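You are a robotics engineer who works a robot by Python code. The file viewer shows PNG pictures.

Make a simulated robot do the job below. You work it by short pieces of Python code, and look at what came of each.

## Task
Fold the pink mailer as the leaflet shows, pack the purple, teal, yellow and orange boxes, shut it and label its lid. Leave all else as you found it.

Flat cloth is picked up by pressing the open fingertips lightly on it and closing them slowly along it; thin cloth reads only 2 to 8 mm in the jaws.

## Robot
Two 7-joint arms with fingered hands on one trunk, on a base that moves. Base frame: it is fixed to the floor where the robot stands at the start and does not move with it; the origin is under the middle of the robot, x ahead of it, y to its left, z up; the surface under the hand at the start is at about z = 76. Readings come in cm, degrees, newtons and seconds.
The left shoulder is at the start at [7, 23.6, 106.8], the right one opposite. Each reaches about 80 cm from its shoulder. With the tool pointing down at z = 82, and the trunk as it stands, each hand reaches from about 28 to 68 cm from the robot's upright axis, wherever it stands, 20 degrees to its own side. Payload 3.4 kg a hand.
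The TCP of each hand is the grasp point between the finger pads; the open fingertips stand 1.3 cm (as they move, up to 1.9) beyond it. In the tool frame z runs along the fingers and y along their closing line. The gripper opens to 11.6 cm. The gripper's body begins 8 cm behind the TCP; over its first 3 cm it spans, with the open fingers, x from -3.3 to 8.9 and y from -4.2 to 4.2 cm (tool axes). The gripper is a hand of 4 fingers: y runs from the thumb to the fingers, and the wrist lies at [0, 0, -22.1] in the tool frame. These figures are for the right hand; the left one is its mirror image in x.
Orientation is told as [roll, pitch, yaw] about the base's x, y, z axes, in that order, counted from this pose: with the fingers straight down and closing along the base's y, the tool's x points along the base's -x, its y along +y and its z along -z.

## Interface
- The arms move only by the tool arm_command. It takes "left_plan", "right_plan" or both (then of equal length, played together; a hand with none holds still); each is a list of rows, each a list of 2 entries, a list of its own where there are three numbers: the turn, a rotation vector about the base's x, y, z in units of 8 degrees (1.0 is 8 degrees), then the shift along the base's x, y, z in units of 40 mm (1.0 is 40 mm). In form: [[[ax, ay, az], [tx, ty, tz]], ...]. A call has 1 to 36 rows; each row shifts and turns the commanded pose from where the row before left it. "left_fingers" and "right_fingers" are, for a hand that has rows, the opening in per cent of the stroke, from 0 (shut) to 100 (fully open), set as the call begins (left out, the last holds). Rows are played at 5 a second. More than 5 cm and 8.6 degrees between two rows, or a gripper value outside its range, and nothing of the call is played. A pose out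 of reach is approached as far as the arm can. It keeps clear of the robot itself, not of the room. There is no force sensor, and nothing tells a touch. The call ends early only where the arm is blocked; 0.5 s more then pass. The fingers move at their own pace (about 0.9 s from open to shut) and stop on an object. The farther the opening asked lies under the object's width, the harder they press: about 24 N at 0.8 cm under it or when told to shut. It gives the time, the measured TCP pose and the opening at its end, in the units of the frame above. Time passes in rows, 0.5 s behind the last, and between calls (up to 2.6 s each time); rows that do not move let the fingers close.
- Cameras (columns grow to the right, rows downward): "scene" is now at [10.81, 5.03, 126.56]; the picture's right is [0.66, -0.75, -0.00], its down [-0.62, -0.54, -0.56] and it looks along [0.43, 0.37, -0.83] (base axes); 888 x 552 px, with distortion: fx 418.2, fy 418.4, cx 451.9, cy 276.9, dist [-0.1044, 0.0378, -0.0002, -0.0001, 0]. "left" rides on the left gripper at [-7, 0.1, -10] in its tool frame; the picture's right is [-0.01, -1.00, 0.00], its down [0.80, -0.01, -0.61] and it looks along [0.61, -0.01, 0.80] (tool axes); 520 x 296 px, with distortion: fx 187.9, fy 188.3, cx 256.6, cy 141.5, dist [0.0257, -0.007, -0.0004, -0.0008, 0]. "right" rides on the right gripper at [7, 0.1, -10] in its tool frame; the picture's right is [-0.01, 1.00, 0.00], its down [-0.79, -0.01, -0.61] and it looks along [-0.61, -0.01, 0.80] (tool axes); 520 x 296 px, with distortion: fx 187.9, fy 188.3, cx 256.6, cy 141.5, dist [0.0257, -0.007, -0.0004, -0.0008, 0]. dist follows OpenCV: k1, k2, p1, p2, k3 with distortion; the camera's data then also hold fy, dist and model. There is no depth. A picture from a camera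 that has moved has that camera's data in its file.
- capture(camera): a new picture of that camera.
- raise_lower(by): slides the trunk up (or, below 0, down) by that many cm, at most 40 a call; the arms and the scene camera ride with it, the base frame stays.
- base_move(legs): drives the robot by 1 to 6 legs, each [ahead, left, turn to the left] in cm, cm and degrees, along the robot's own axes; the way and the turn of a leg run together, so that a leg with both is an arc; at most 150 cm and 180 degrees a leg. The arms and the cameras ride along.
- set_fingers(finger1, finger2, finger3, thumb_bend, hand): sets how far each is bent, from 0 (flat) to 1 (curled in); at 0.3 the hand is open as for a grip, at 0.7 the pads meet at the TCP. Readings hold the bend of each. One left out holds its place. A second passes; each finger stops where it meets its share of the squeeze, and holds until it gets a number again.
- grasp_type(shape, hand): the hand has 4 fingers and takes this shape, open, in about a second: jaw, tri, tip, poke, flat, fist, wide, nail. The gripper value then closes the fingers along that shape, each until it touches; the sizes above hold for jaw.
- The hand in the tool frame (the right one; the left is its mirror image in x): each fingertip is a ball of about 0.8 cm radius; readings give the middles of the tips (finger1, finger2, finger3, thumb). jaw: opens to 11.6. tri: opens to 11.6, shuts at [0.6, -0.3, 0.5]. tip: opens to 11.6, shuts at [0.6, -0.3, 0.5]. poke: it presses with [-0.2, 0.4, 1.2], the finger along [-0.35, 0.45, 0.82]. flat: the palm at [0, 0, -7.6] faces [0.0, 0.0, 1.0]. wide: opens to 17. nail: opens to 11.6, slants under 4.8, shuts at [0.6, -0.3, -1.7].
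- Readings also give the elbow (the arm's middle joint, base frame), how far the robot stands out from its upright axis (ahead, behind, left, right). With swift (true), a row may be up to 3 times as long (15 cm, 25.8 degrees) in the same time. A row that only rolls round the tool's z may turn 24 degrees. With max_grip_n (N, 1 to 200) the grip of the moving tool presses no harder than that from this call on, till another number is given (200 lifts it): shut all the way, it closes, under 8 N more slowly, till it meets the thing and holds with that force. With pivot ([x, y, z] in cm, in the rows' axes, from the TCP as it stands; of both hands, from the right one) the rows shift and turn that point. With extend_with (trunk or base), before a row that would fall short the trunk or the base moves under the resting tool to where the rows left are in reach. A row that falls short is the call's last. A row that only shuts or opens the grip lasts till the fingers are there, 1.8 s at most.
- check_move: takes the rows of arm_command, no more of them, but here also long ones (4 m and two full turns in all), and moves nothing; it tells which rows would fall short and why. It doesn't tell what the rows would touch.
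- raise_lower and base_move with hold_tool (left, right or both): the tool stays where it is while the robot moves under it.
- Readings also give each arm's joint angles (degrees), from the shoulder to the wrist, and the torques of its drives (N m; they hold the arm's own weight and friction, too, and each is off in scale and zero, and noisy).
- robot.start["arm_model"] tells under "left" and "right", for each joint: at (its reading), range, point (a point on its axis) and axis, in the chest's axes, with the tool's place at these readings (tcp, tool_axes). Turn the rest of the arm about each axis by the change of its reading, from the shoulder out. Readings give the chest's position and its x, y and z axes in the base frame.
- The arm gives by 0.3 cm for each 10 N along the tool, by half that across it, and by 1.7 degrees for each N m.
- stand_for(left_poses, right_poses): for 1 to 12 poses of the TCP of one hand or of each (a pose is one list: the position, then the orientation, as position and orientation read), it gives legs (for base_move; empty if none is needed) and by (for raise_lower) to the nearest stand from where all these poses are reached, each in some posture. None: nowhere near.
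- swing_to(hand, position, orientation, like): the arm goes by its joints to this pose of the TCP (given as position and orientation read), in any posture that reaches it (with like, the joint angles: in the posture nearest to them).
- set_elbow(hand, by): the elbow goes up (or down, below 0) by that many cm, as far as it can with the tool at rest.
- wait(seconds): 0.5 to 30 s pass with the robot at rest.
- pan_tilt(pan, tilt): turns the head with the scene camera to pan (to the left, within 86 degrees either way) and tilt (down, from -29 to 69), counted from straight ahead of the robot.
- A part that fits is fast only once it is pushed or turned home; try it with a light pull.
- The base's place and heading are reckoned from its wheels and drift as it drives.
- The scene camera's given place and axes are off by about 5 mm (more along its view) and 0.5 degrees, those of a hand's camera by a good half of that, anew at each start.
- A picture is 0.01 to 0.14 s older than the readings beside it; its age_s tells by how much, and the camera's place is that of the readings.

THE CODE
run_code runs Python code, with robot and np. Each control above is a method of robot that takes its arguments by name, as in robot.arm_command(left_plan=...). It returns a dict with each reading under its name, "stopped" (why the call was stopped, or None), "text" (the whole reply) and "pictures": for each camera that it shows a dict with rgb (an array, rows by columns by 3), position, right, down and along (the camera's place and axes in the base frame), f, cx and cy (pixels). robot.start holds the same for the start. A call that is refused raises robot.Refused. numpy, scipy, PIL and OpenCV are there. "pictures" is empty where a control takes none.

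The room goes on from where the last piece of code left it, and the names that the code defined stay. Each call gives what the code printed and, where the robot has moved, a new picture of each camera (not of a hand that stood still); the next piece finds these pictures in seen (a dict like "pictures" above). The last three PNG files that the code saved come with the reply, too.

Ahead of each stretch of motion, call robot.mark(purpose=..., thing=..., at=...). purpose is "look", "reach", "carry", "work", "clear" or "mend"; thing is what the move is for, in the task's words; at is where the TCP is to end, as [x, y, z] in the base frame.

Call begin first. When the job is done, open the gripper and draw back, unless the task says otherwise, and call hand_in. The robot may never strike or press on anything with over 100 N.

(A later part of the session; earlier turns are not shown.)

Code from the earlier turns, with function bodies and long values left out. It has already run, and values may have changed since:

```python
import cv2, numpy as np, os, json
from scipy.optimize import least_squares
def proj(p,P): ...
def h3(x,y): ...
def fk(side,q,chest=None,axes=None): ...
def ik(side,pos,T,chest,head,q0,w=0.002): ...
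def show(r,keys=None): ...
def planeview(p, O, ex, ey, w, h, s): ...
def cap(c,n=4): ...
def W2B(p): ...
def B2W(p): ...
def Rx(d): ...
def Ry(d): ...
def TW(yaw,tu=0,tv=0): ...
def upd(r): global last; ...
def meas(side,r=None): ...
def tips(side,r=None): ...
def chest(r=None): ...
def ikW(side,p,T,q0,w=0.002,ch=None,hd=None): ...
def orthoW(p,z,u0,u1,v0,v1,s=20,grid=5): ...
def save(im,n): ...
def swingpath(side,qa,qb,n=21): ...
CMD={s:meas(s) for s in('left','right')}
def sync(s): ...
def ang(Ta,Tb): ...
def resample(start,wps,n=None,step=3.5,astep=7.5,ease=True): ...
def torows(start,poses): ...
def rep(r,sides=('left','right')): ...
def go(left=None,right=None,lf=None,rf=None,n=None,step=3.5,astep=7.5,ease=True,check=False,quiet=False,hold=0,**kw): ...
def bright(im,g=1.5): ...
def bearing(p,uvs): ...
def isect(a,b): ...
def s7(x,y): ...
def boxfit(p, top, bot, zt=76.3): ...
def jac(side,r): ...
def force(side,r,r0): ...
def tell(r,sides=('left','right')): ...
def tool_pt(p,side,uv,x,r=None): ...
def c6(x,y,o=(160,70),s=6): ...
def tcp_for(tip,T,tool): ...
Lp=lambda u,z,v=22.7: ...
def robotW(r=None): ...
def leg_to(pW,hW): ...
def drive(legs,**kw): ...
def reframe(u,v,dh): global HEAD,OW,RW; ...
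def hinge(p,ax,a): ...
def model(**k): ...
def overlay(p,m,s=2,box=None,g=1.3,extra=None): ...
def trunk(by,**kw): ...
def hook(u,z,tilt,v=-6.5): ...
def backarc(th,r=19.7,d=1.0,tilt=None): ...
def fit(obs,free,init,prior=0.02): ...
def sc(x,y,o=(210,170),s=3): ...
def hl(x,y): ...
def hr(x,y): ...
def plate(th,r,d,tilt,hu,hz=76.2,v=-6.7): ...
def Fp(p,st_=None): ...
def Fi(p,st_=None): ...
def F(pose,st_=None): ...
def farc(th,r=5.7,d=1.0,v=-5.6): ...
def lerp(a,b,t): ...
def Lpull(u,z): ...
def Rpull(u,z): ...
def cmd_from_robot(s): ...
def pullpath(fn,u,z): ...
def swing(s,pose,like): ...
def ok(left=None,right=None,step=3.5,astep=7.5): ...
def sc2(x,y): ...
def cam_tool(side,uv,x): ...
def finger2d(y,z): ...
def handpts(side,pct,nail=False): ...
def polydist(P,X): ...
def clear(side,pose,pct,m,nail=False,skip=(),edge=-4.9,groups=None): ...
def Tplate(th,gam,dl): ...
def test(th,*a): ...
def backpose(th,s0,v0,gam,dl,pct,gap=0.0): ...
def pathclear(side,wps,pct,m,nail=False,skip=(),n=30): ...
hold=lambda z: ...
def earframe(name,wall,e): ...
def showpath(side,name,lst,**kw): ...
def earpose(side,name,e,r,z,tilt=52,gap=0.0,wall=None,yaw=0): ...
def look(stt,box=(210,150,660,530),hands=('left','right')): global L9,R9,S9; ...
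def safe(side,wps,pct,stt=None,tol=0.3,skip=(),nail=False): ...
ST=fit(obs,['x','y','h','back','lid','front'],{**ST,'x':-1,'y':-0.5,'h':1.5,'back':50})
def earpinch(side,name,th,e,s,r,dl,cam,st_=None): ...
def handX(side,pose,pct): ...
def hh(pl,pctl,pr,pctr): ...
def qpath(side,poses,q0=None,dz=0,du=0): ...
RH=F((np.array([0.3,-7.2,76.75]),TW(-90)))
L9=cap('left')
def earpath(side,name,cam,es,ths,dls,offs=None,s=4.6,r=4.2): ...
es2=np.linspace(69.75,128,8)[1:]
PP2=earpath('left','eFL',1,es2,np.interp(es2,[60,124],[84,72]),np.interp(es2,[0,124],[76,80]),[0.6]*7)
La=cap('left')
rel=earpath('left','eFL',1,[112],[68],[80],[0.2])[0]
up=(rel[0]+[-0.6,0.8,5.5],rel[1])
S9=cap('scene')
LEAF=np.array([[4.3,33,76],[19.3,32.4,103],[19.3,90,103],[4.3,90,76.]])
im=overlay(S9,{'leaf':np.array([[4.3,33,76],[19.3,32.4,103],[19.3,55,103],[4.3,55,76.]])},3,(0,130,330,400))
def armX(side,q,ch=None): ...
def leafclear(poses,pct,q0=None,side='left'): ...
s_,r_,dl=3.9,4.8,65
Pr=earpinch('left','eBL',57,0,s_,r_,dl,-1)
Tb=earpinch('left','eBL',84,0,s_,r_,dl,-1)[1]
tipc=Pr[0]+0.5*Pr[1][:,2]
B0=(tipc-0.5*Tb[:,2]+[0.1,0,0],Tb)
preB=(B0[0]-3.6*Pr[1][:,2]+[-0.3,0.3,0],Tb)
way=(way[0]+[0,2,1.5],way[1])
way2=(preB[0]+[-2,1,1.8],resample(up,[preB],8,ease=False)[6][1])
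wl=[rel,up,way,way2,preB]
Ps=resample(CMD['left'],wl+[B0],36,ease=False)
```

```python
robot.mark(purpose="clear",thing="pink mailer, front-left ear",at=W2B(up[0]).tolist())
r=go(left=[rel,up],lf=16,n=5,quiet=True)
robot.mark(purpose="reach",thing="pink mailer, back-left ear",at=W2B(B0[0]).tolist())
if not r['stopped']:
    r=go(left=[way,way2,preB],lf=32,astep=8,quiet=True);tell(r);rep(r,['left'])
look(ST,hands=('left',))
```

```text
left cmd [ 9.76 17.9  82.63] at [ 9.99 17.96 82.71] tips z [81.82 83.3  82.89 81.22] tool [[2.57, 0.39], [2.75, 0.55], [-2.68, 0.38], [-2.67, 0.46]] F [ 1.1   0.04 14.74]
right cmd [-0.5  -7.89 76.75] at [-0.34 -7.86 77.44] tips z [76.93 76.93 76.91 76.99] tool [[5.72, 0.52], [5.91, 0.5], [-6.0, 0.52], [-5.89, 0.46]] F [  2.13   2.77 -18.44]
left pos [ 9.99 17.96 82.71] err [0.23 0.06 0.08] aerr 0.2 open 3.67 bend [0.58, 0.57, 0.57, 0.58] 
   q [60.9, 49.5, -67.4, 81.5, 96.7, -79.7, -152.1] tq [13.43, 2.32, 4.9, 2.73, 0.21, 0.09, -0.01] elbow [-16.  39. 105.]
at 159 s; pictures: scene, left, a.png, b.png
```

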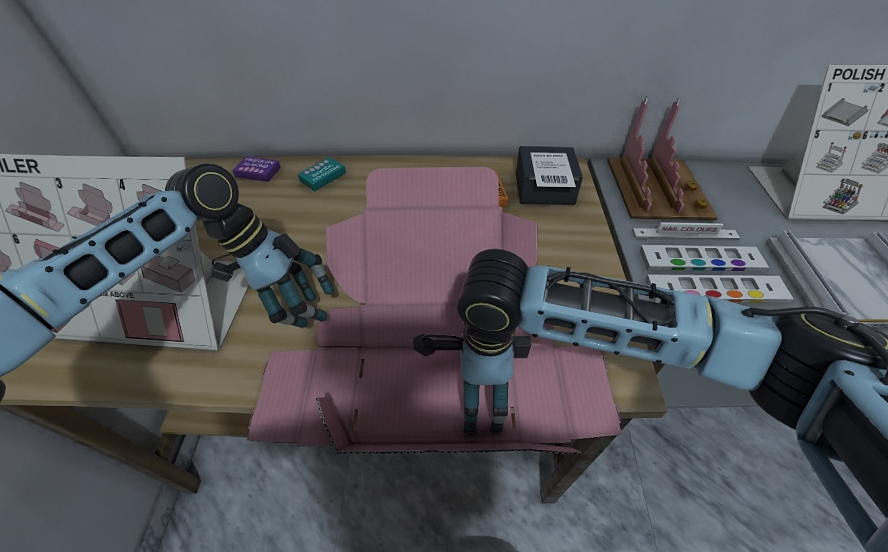

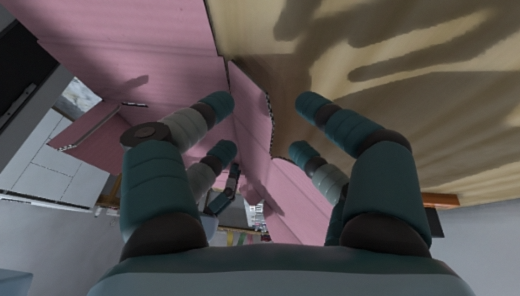

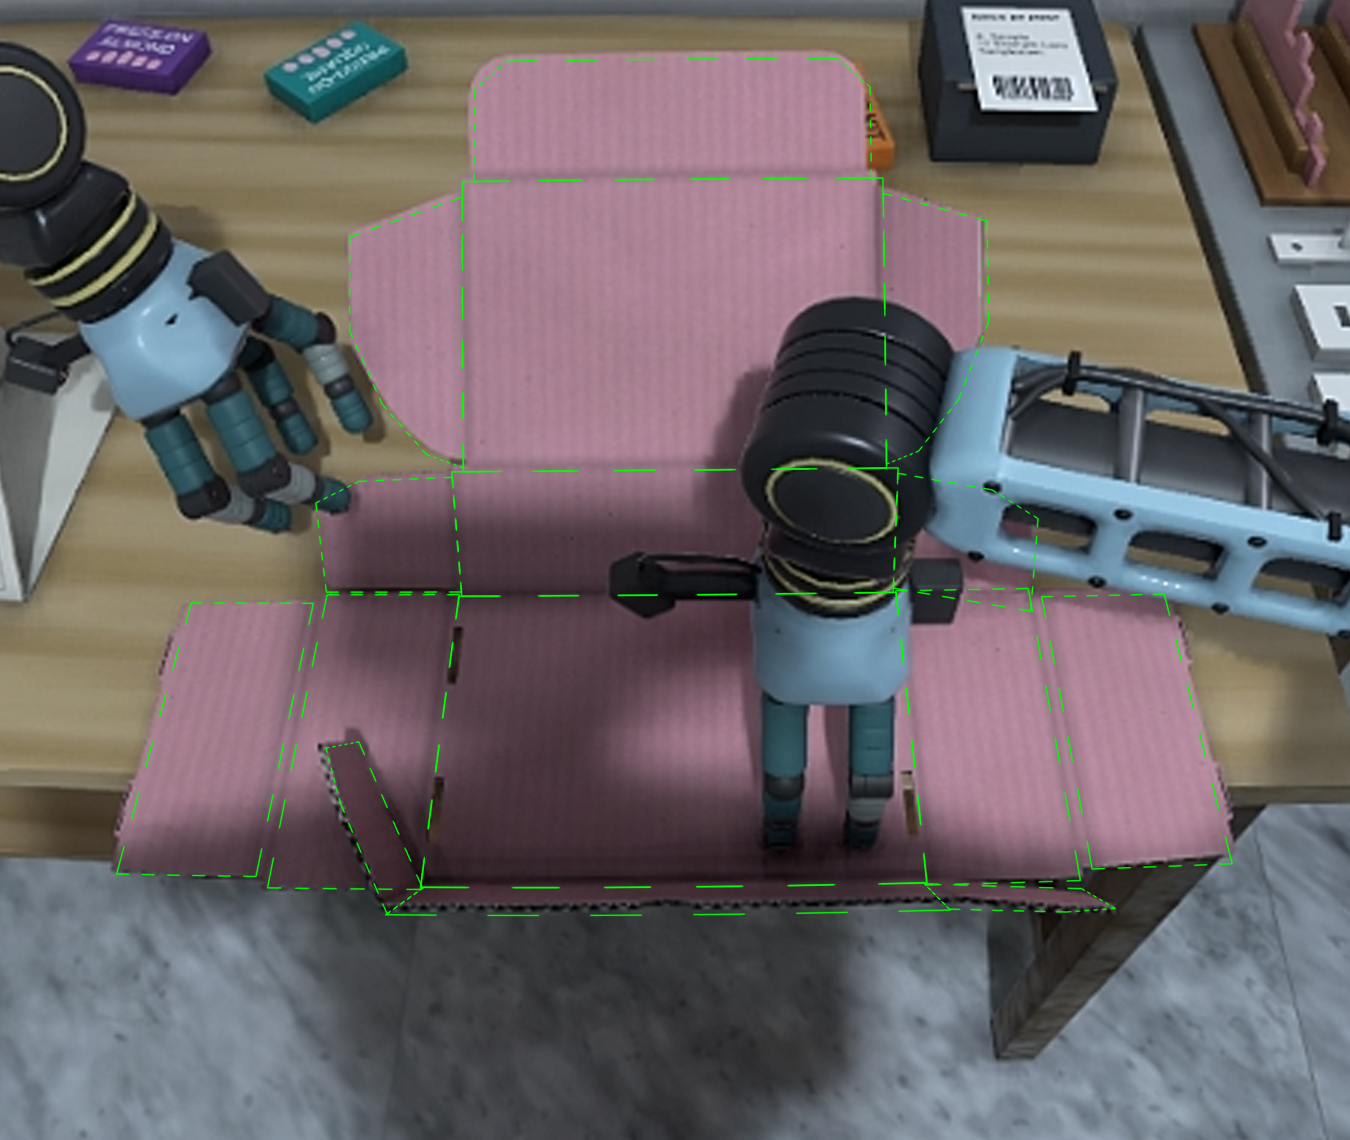

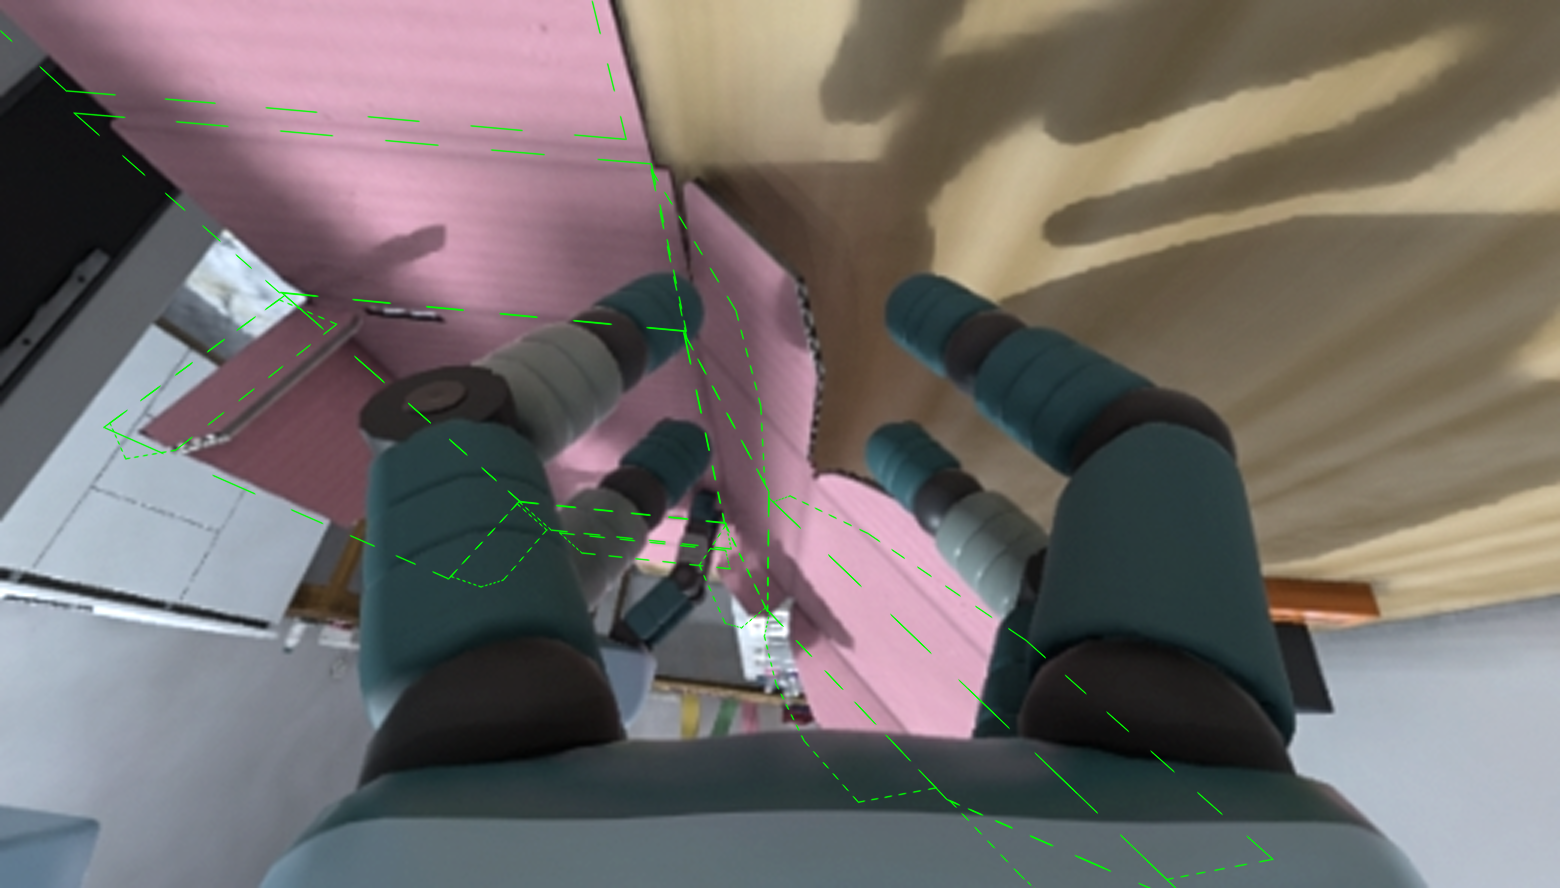

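```python
def shifted(p,dr,dd):
    q=dict(p);q['position']=np.array(p['position'])+dr*np.array(p['right'])+dd*np.array(p['down']);return q
ST.update(x=-1.0,y=-0.7)
o_=[('eBL',1,h3(690,182)),('eBL',2,h3(800,280)),('back',1,h3(815,475)),('oL',2,h3(672,172)),('oL',1,h3(112,125)),('base',0,h3(305,298))]
def f(x):
    m=model(**{**ST,'back':x[2],'eBL':x[3]});pc=shifted(L9,x[0],x[1])
    return np.concatenate([proj(pc,W2B(m[n][i]))[0]-np.array(uv) for n,i,uv in o_])
s=least_squares(f,[0,0,50,0]);print(s.x,s.fun.round(1))
obs=[(S9,'lid',1,sc2(462,182)),(S9,'lid',2,sc2(876,174)),(S9,'wL',4,sc2(349,234)),(S9,'eFL',2,sc2(322,745))]
ST=fit(obs,['lid','eFL'],{**ST,'back':round(s.x[2],1),'eBL':round(s.x[3],1),'front':65})
save(overlay(shifted(L9,s.x[0],s.x[1]),model(**ST),3),'b.png');LB=s.x[:2]
```

```text
[-0.53 -0.16 47.67 -1.63] [-1.1 -3.7  2.7  5.7  1.7  1.3  2.2 -1.  -4.3 -2.4 -1.7 -0.6]
{'x': -1.0, 'tip': 0, 'back': np.float64(47.7), 'y': -0.7, 'h': 1.6, 'lid': -7.7, 'front': 65, 'eFL': 61.5, 'eFR': -3.3, 'eBR': 23.3, 'wR': 38.8, 'eBL': np.float64(-1.6)} res [1.8 1.  1.7 0.9]
at 159 s; pictures: b.png
```

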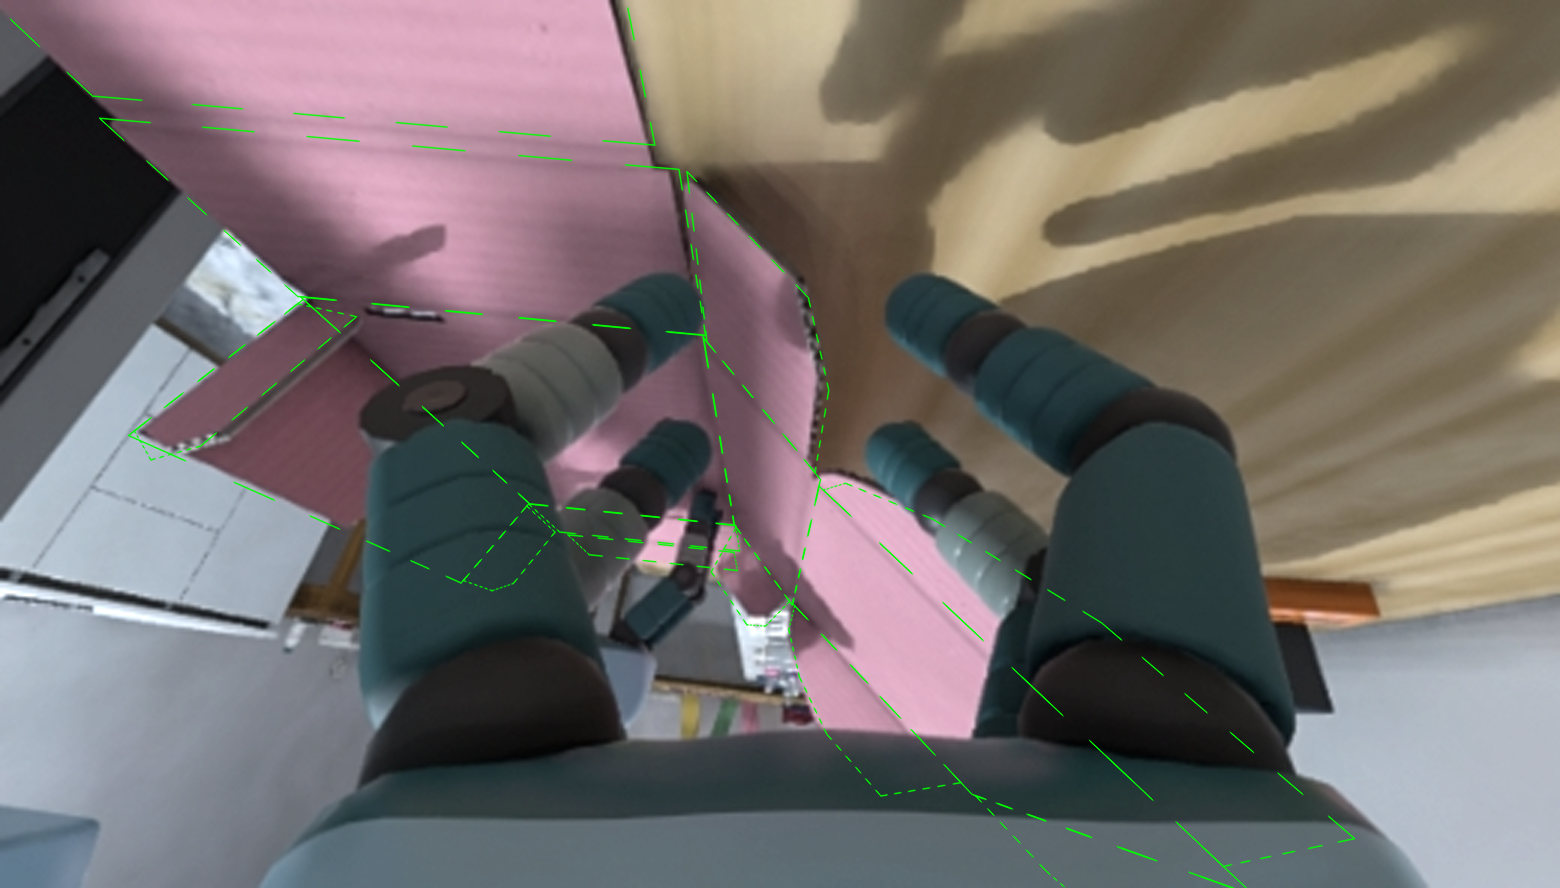

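```python
ST={k:float(v) for k,v in ST.items()}
s_,r_,dl=4.1,4.7,65
Pr=earpinch('left','eBL',51,0,s_,r_,dl,-1)
tipc=Pr[0]+0.5*Pr[1][:,2];B0=(tipc-0.5*Tb[:,2],Tb)
B1=(earpinch('left','eBL',72,0,s_,r_,dl,-1)[0],Tb)
print(B0[0],B1[0],leafclear(resample(CMD['left'],[B0,B1],8,ease=False),32))
print({k:v for k,v in clear('left',B1,10,model(**{**ST,'back':68}),skip=('eBL',)).items() if v[0]<1.2})
if safe('left',[B0],32,tol=-0.15):
    r=go(left=[B0],n=3,quiet=True)
    r=go(left=[B1],lf=0,n=3,quiet=True,max_grip_n=10)
    r=upd(robot.wait(seconds=0.6));tell(r)
look({**ST,'back':68},hands=('left',))
```

```text
[ 8.89 15.99 79.81] [ 7.67 15.96 80.5 ] (2.5, 0.0)
{'mid-': (0.8, 'wL'), 'prox-': (0.2, 'wL'), 'body': (0.5, 'wL')}
left clearance {'tip+': (1.2, 'eBL'), 'tip-': (0.2, 'eBL'), 'mid-': (0.0, 'wL'), 'prox-': (0.6, 'wL')}
left cmd [ 7.67 15.96 80.5 ] at [ 7.57 16.03 80.42] tips z [79.36 80.84 80.59 79.05] tool [[0.73, 0.42], [0.5, 0.48], [-2.31, 0.46], [-1.39, 0.47]] F [ 0.78  0.2  15.52]
right cmd [-0.5  -7.89 76.75] at [-0.34 -7.86 77.44] tips z [76.93 76.93 76.91 76.99] tool [[5.72, 0.52], [5.91, 0.5], [-6.0, 0.52], [-5.89, 0.46]] F [  2.3    2.55 -19.23]
at 162 s; pictures: scene, left, a.png, b.png
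```

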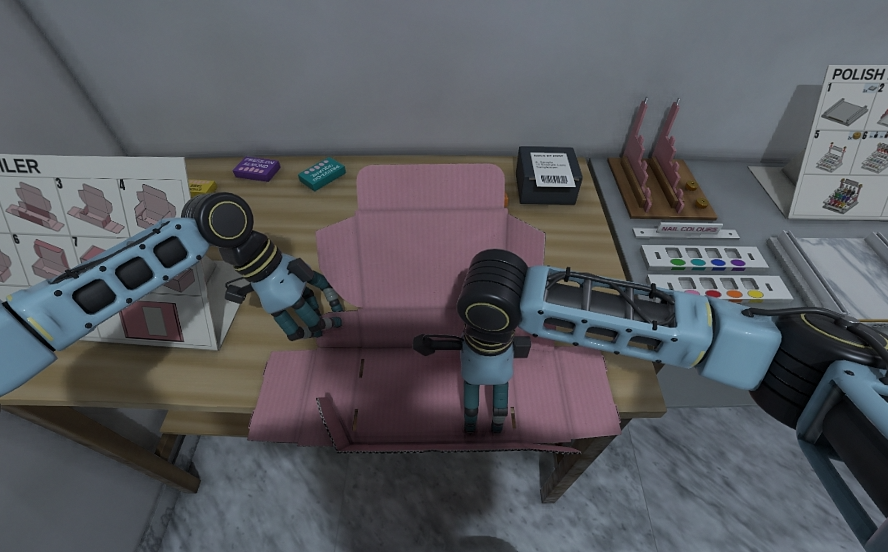

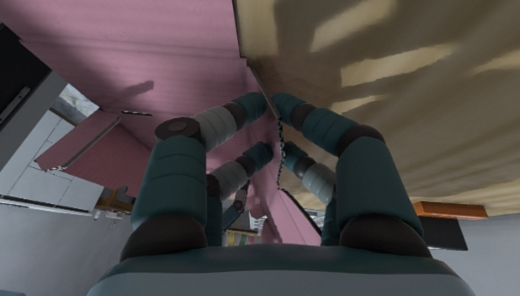

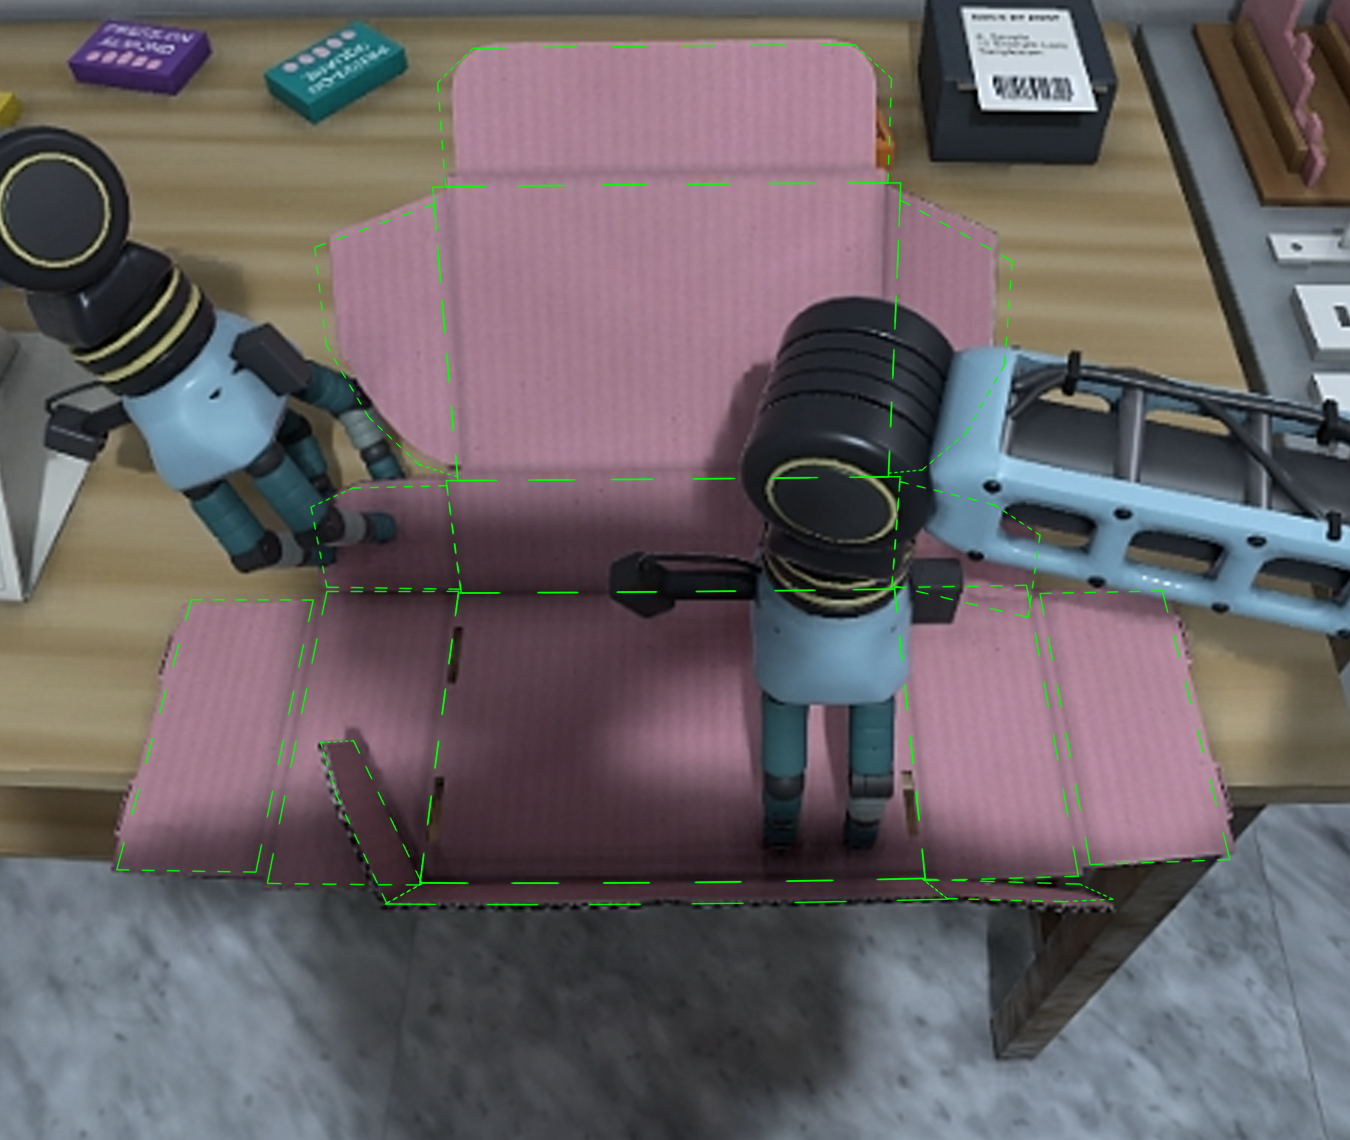

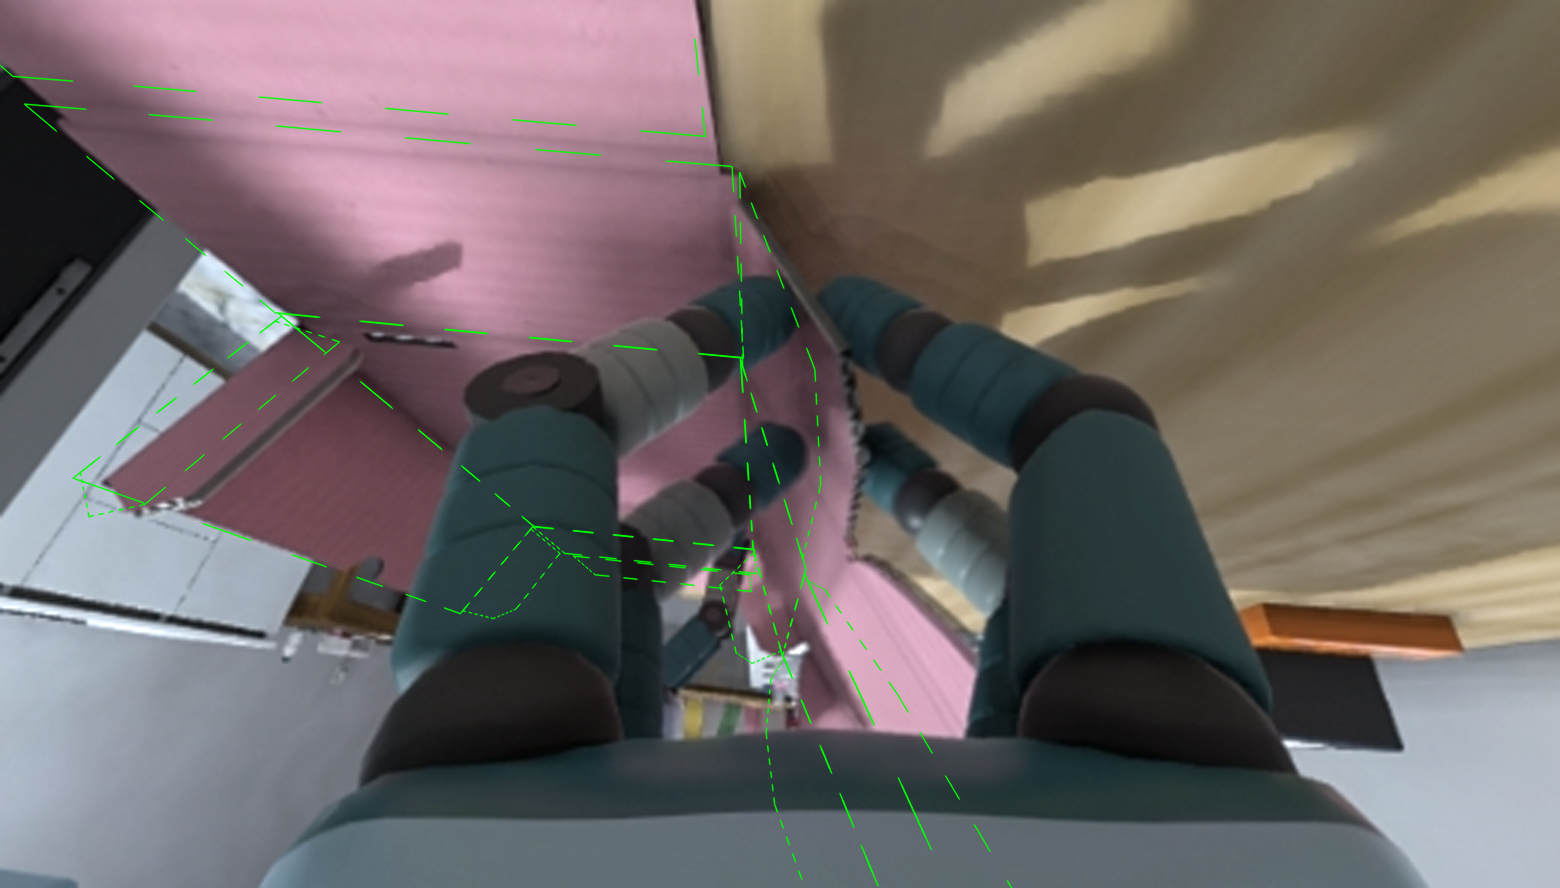

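```python
es=np.linspace(0,127,18)[1:];ths=np.interp(es,[0,15,60,85,127],[77,84,88,86,72]);dls=np.interp(es,[0,60,127],[65,66,71])
PP=earpath('left','eBL',-1,es,ths,dls,np.interp(es,[0,60],[0.2,0.55]),s=4.15,r=4.7)
worst={}
for e,th,p in zip(es,ths,PP):
    for g,v in clear('left',p,2,model(**{**ST,'eBL':e,'back':th-4}),skip=('eBL',)).items():
        if g not in worst or v[0]<worst[g][0]: worst[g]=v+(int(e),)
print({k:v for k,v in worst.items() if v[0]<1},leafclear(PP,2),[hh(p,2,RH,90) for p in PP[-6:]])
robot.mark(purpose="work",thing="pink mailer, fold the back-left ear in",at=W2B(PP[-1][0]).tolist())
if ok(left=PP,astep=8.2) and min(hh(p,2,RH,90) for p in PP)>1:
    r=go(left=PP[:9],astep=8,ease=False,quiet=True);tell(r);rep(r,['left'])
    look({**ST,'back':84,'eBL':es[8]},hands=('left',))
```

```text
{'tip+': (0.8, 'back', 127), 'mid+': (0.6, 'back', 127), 'prox-': (0.6, 'wL', 7), 'body': (0.6, 'wL', 7)} (5.5, 0.0) [5.1, 4.1, 3.3, 2.4, 1.7, 1.0]
at 162 s; pictures: scene
```

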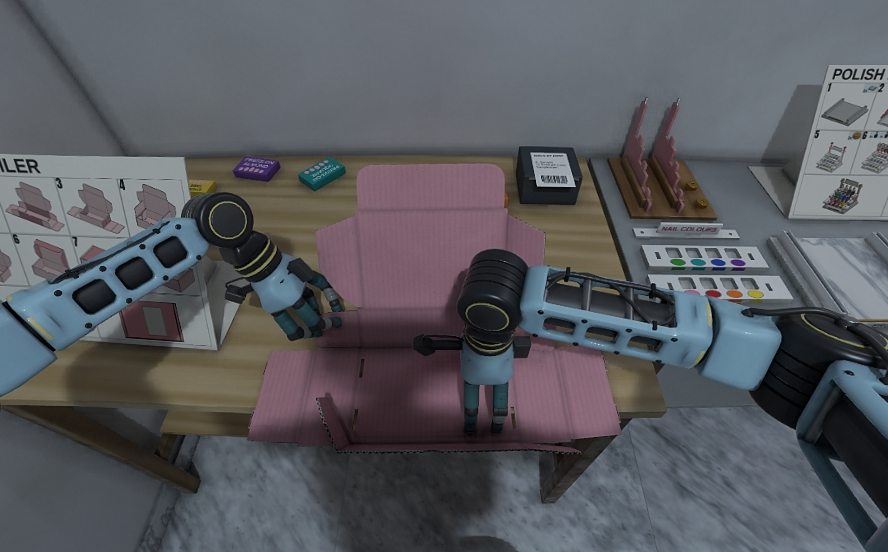

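```python
es=np.linspace(0,122,17)[1:];ths=np.interp(es,[0,15,60,85,122],[77,84,88,86,73]);dls=np.interp(es,[0,50,122],[65,66,77])
PP=earpath('left','eBL',-1,es,ths,dls,np.interp(es,[0,60],[0.2,0.55]),s=4.15,r=4.7)
worst={}
for e,th,p in zip(es,ths,PP):
    for g,v in clear('left',p,2,model(**{**ST,'eBL':e,'back':th-2}),skip=('eBL',)).items():
        if g not in worst or v[0]<worst[g][0]: worst[g]=v+(int(e),)
print({k:v for k,v in worst.items() if v[0]<1},[hh(p,2,RH,90) for p in PP[-6:]])
robot.mark(purpose="work",thing="pink mailer, fold the back-left ear in",at=W2B(PP[-1][0]).tolist())
if ok(left=PP,astep=8.2) and min(hh(p,2,RH,90) for p in PP)>1.5:
    r=go(left=PP[:10],astep=8.2,ease=False,quiet=True);tell(r);rep(r,['left'])
    look({**ST,'back':84,'eBL':es[9]},hands=('left',))
```

```text
{'tip+': (0.9, 'back', 122), 'mid+': (0.5, 'lid', 122), 'prox+': (0.9, 'lid', 122), 'prox-': (0.6, 'wL', 7), 'body': (0.6, 'wL', 7), 'cam': (0.9, 'wL', 7)} [6.0, 4.8, 3.9, 3.5, 3.6, 2.7]
left cmd [ 1.79 11.51 81.06] at [ 1.73 11.32 81.34] tips z [80.69 81.82 81.7  80.37] tool [[0.35, 0.11], [0.1, 0.11], [-1.31, 0.19], [-1.05, 0.41]] F [-3.2   2.49 10.16]
right cmd [-0.5  -7.89 76.75] at [-0.38 -7.87 77.44] tips z [76.93 76.93 76.91 76.94] tool [[5.72, 0.52], [5.91, 0.5], [-6.0, 0.52], [-5.84, 0.51]] F [  2.08   0.58 -18.14]
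left pos [ 1.73 11.32 81.34] err [-0.06 -0.19  0.28] aerr 0.5 open 0.87 bend [0.73, 0.74, 0.67, 0.67] 
   q [50.2, 51.9, -70.8, 123.8, 49.5, -81.6, -35.1] tq [8.58, 3.58, 3.11, -0.18, -0.29, -0.69, 0.31] elbow [-19.  40. 103.]
at 165 s; pictures: scene, left, a.png, b.png
```

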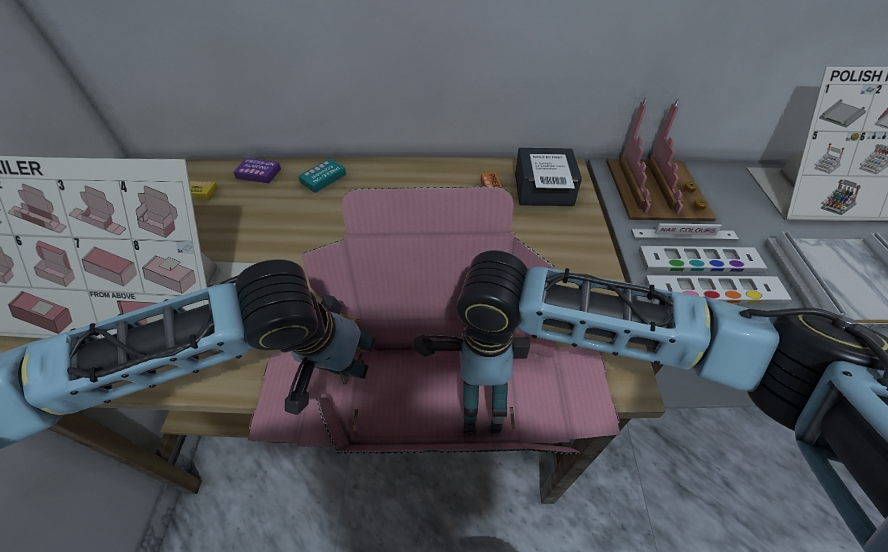

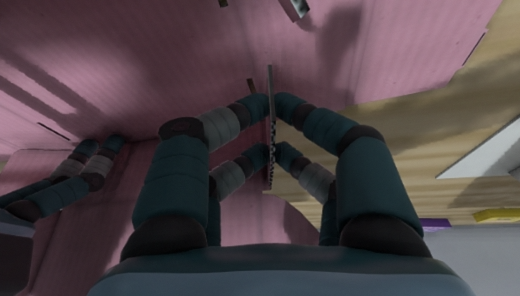

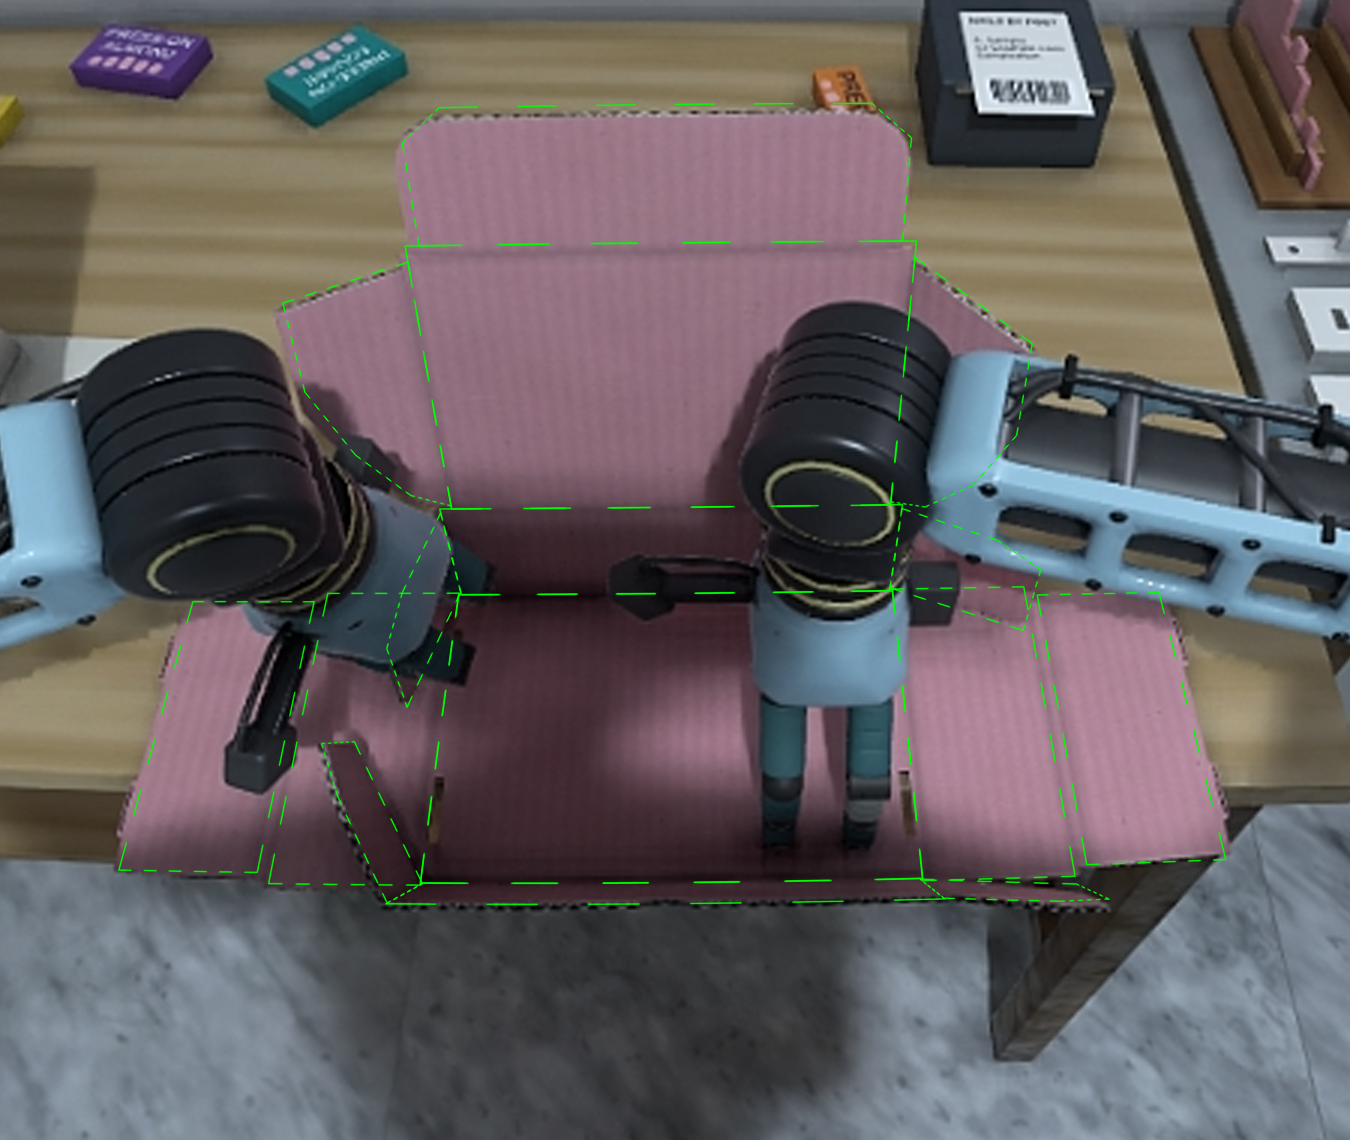

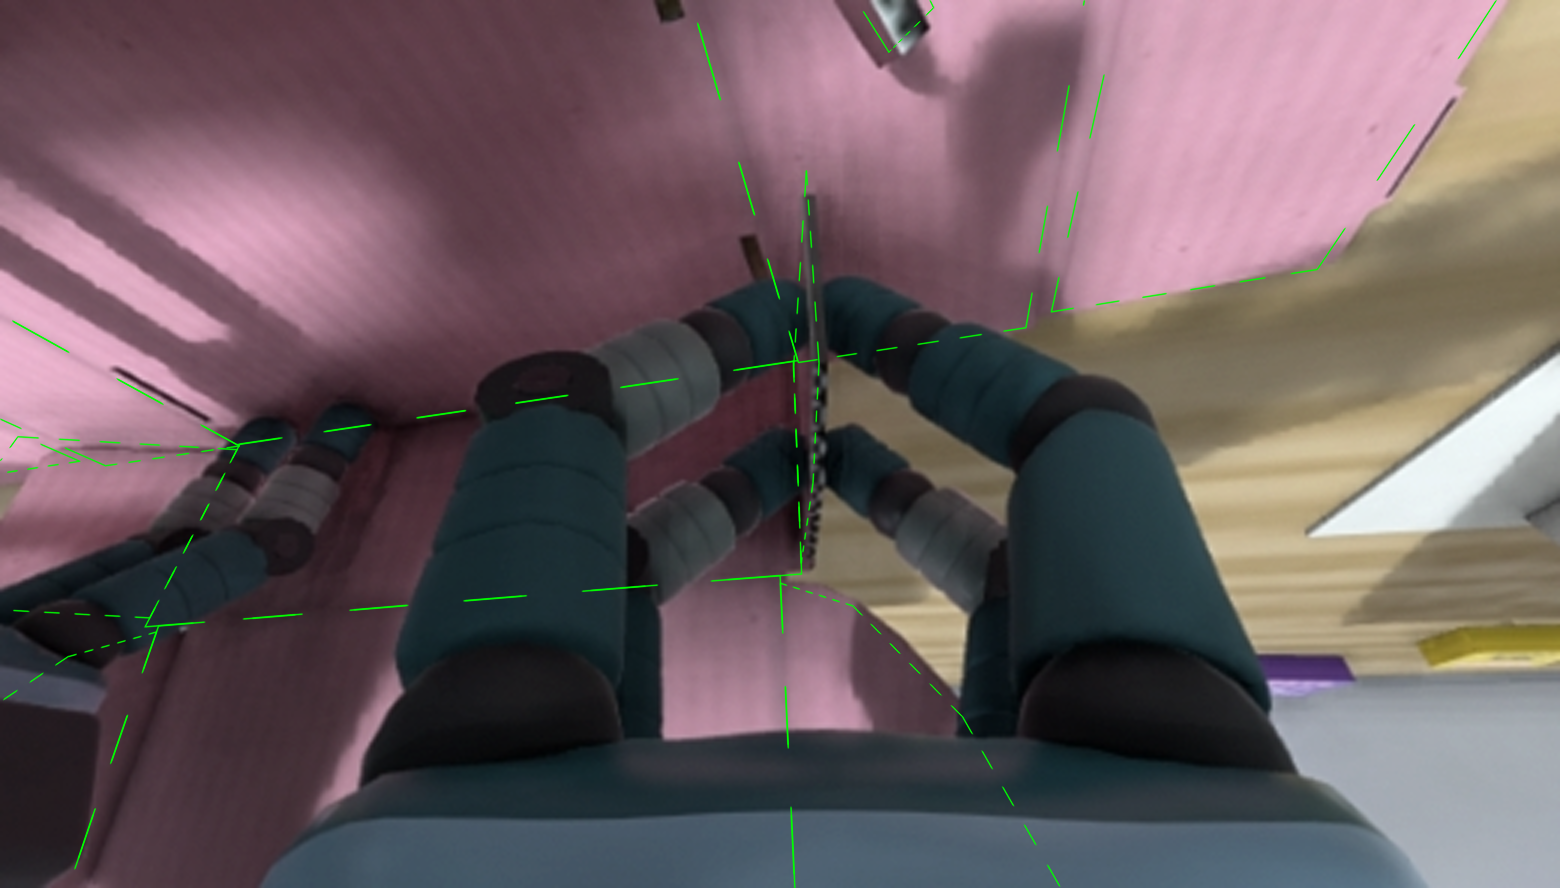

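```python
back=earpath('left','eBL',-1,[110,96],[78,84],[78,80],[0.55,0.55],s=4.15,r=4.7)
if ok(left=PP[10:]+back,astep=8.2):
    r=go(left=PP[10:],astep=8.2,ease=False,quiet=True);tell(r)
    La=cap('left');save(overlay(shifted(La,*LB),model(**{**ST,'back':73,'eBL':122}),2),'c.png')
ST.update(eBL=61,back=60,lid=-6)
LH=F((np.array([0.0,12.0,76.75]),TW(180)))
print(clear('left',(LH[0]+[0,0,0.8],LH[1]),100,model(**ST)),hh(LH,100,RH,90))
print(back[-1][0],LH[0],ang(back[-1][1],LH[1]))
```

```text
left cmd [ 4.21  7.93 81.71] at [ 4.28  7.79 81.99] tips z [81.63 81.83 81.88 81.79] tool [[0.43, 0.33], [0.2, 0.09], [-1.24, 0.28], [-1.05, 0.41]] F [-1.56 -0.17 19.14]
right cmd [-0.5  -7.89 76.75] at [-0.38 -7.86 77.44] tips z [76.93 76.93 76.91 76.96] tool [[5.72, 0.52], [5.91, 0.5], [-6.0, 0.52], [-5.85, 0.49]] F [  2.9   -0.3  -18.32]
{'tip+': (-0.0, 'base'), 'mid+': (0.9, 'base'), 'prox+': (4.6, 'eFL'), 'tip-': (-0.0, 'oL'), 'mid-': (0.5, 'eFL'), 'prox-': (0.4, 'eFL'), 'body': (2.1, 'eFL'), 'wrist': (10.5, 'eBL'), 'cam': (2.9, 'eFL')} 6.1
[ 2.23  9.85 81.28] [-1.34 11.3  76.75] 7.210088383889464
at 167 s; pictures: scene, left, c.png
```

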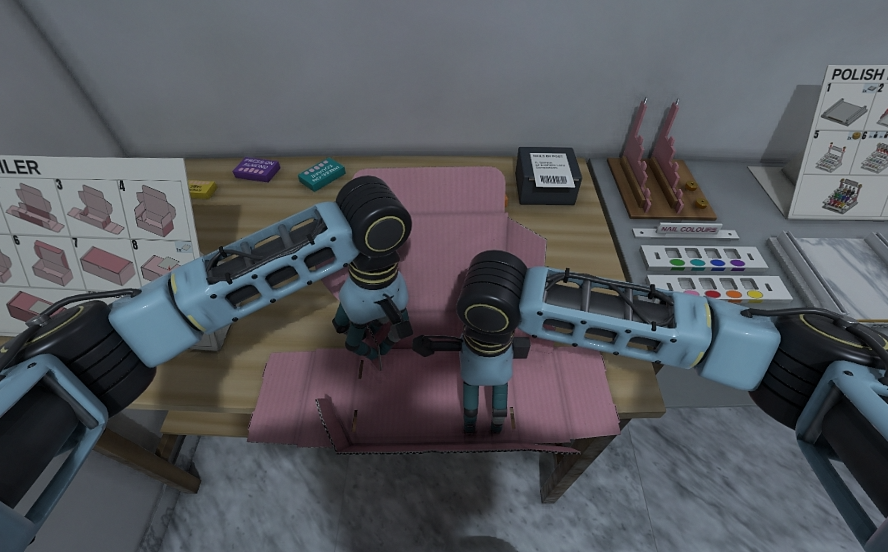

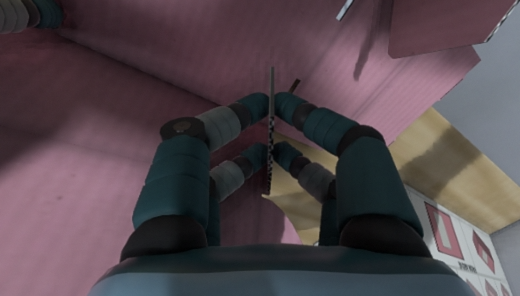

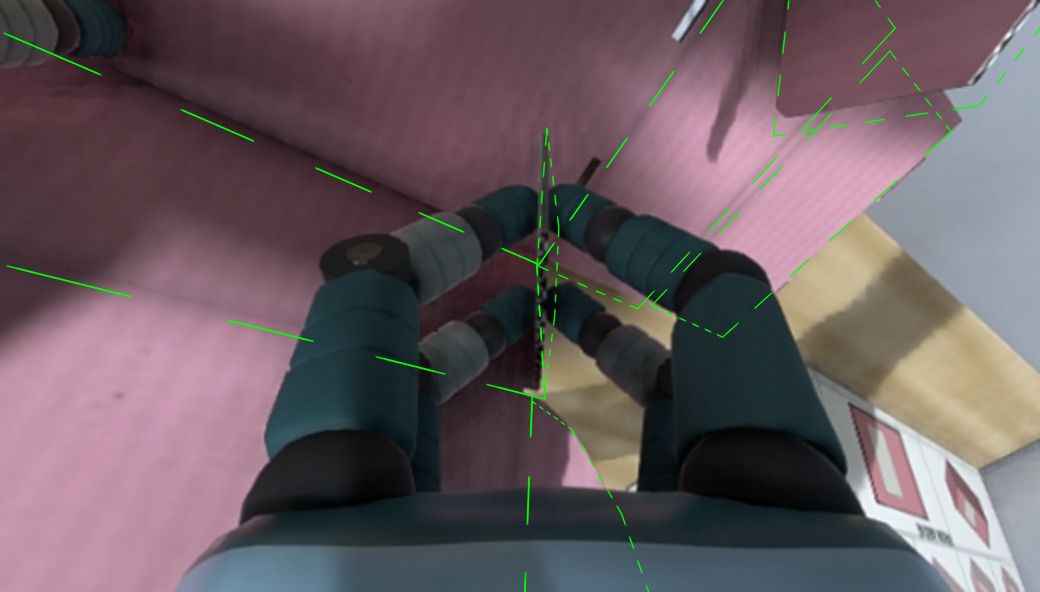

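```python
back=earpath('left','eBL',-1,[110,100,90],[78,84,89],[80,84,88],[0.5,0.5,0.45],s=4.15,r=4.7)
LH=F((np.array([-0.3,11.05,76.7]),TW(180)))
robot.mark(purpose="work",thing="pink mailer, hold the back wall upright and the base down",at=W2B(LH[0]).tolist())
print(clear('right',RH,90,model(**{**ST,'back':92,'lid':-5}),skip=('base',)))
if ok(left=back+[LH]):
    r=go(left=back,n=5,ease=False,quiet=True)
    r=upd(robot.set_fingers(finger1=0.36,thumb_bend=0.24,hand='left'));tell(r);print(r['left_bend'],r['left_fingertips'])
look({**ST,'back':89,'eBL':90},hands=('left',))
```

```text
{'tip+': (-0.6, 'table'), 'mid+': (0.3, 'table'), 'prox+': (2.3, 'back'), 'tip-': (0.8, 'table'), 'mid-': (0.8, 'table'), 'prox-': (4.6, 'table'), 'body': (3.0, 'lid'), 'wrist': (1.9, 'tuck'), 'cam': (3.5, 'wR')}
left cmd [ 1.77 10.43 80.9 ] at [ 1.92 10.49 81.08] tips z [80.29 81.2  80.86 80.41] tool [[2.27, 0.75], [-0.1, -0.09], [-1.68, 0.26], [-4.81, 0.65]] F [-1.75 -2.52 15.28]
right cmd [-0.5  -7.89 76.75] at [-0.38 -7.86 77.43] tips z [76.92 76.92 76.9  76.92] tool [[5.72, 0.52], [5.91, 0.5], [-6.0, 0.52], [-5.93, 0.52]] F [  2.33   1.5  -17.92]
[0.59, 0.75, 0.65, 0.36] [[-1.91, 2.27, 0.75], [1.93, -0.1, -0.09], [1.89, -1.68, 0.26], [-1.86, -4.81, 0.65]]
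at 169 s; pictures: scene, left, a.png, b.png
```

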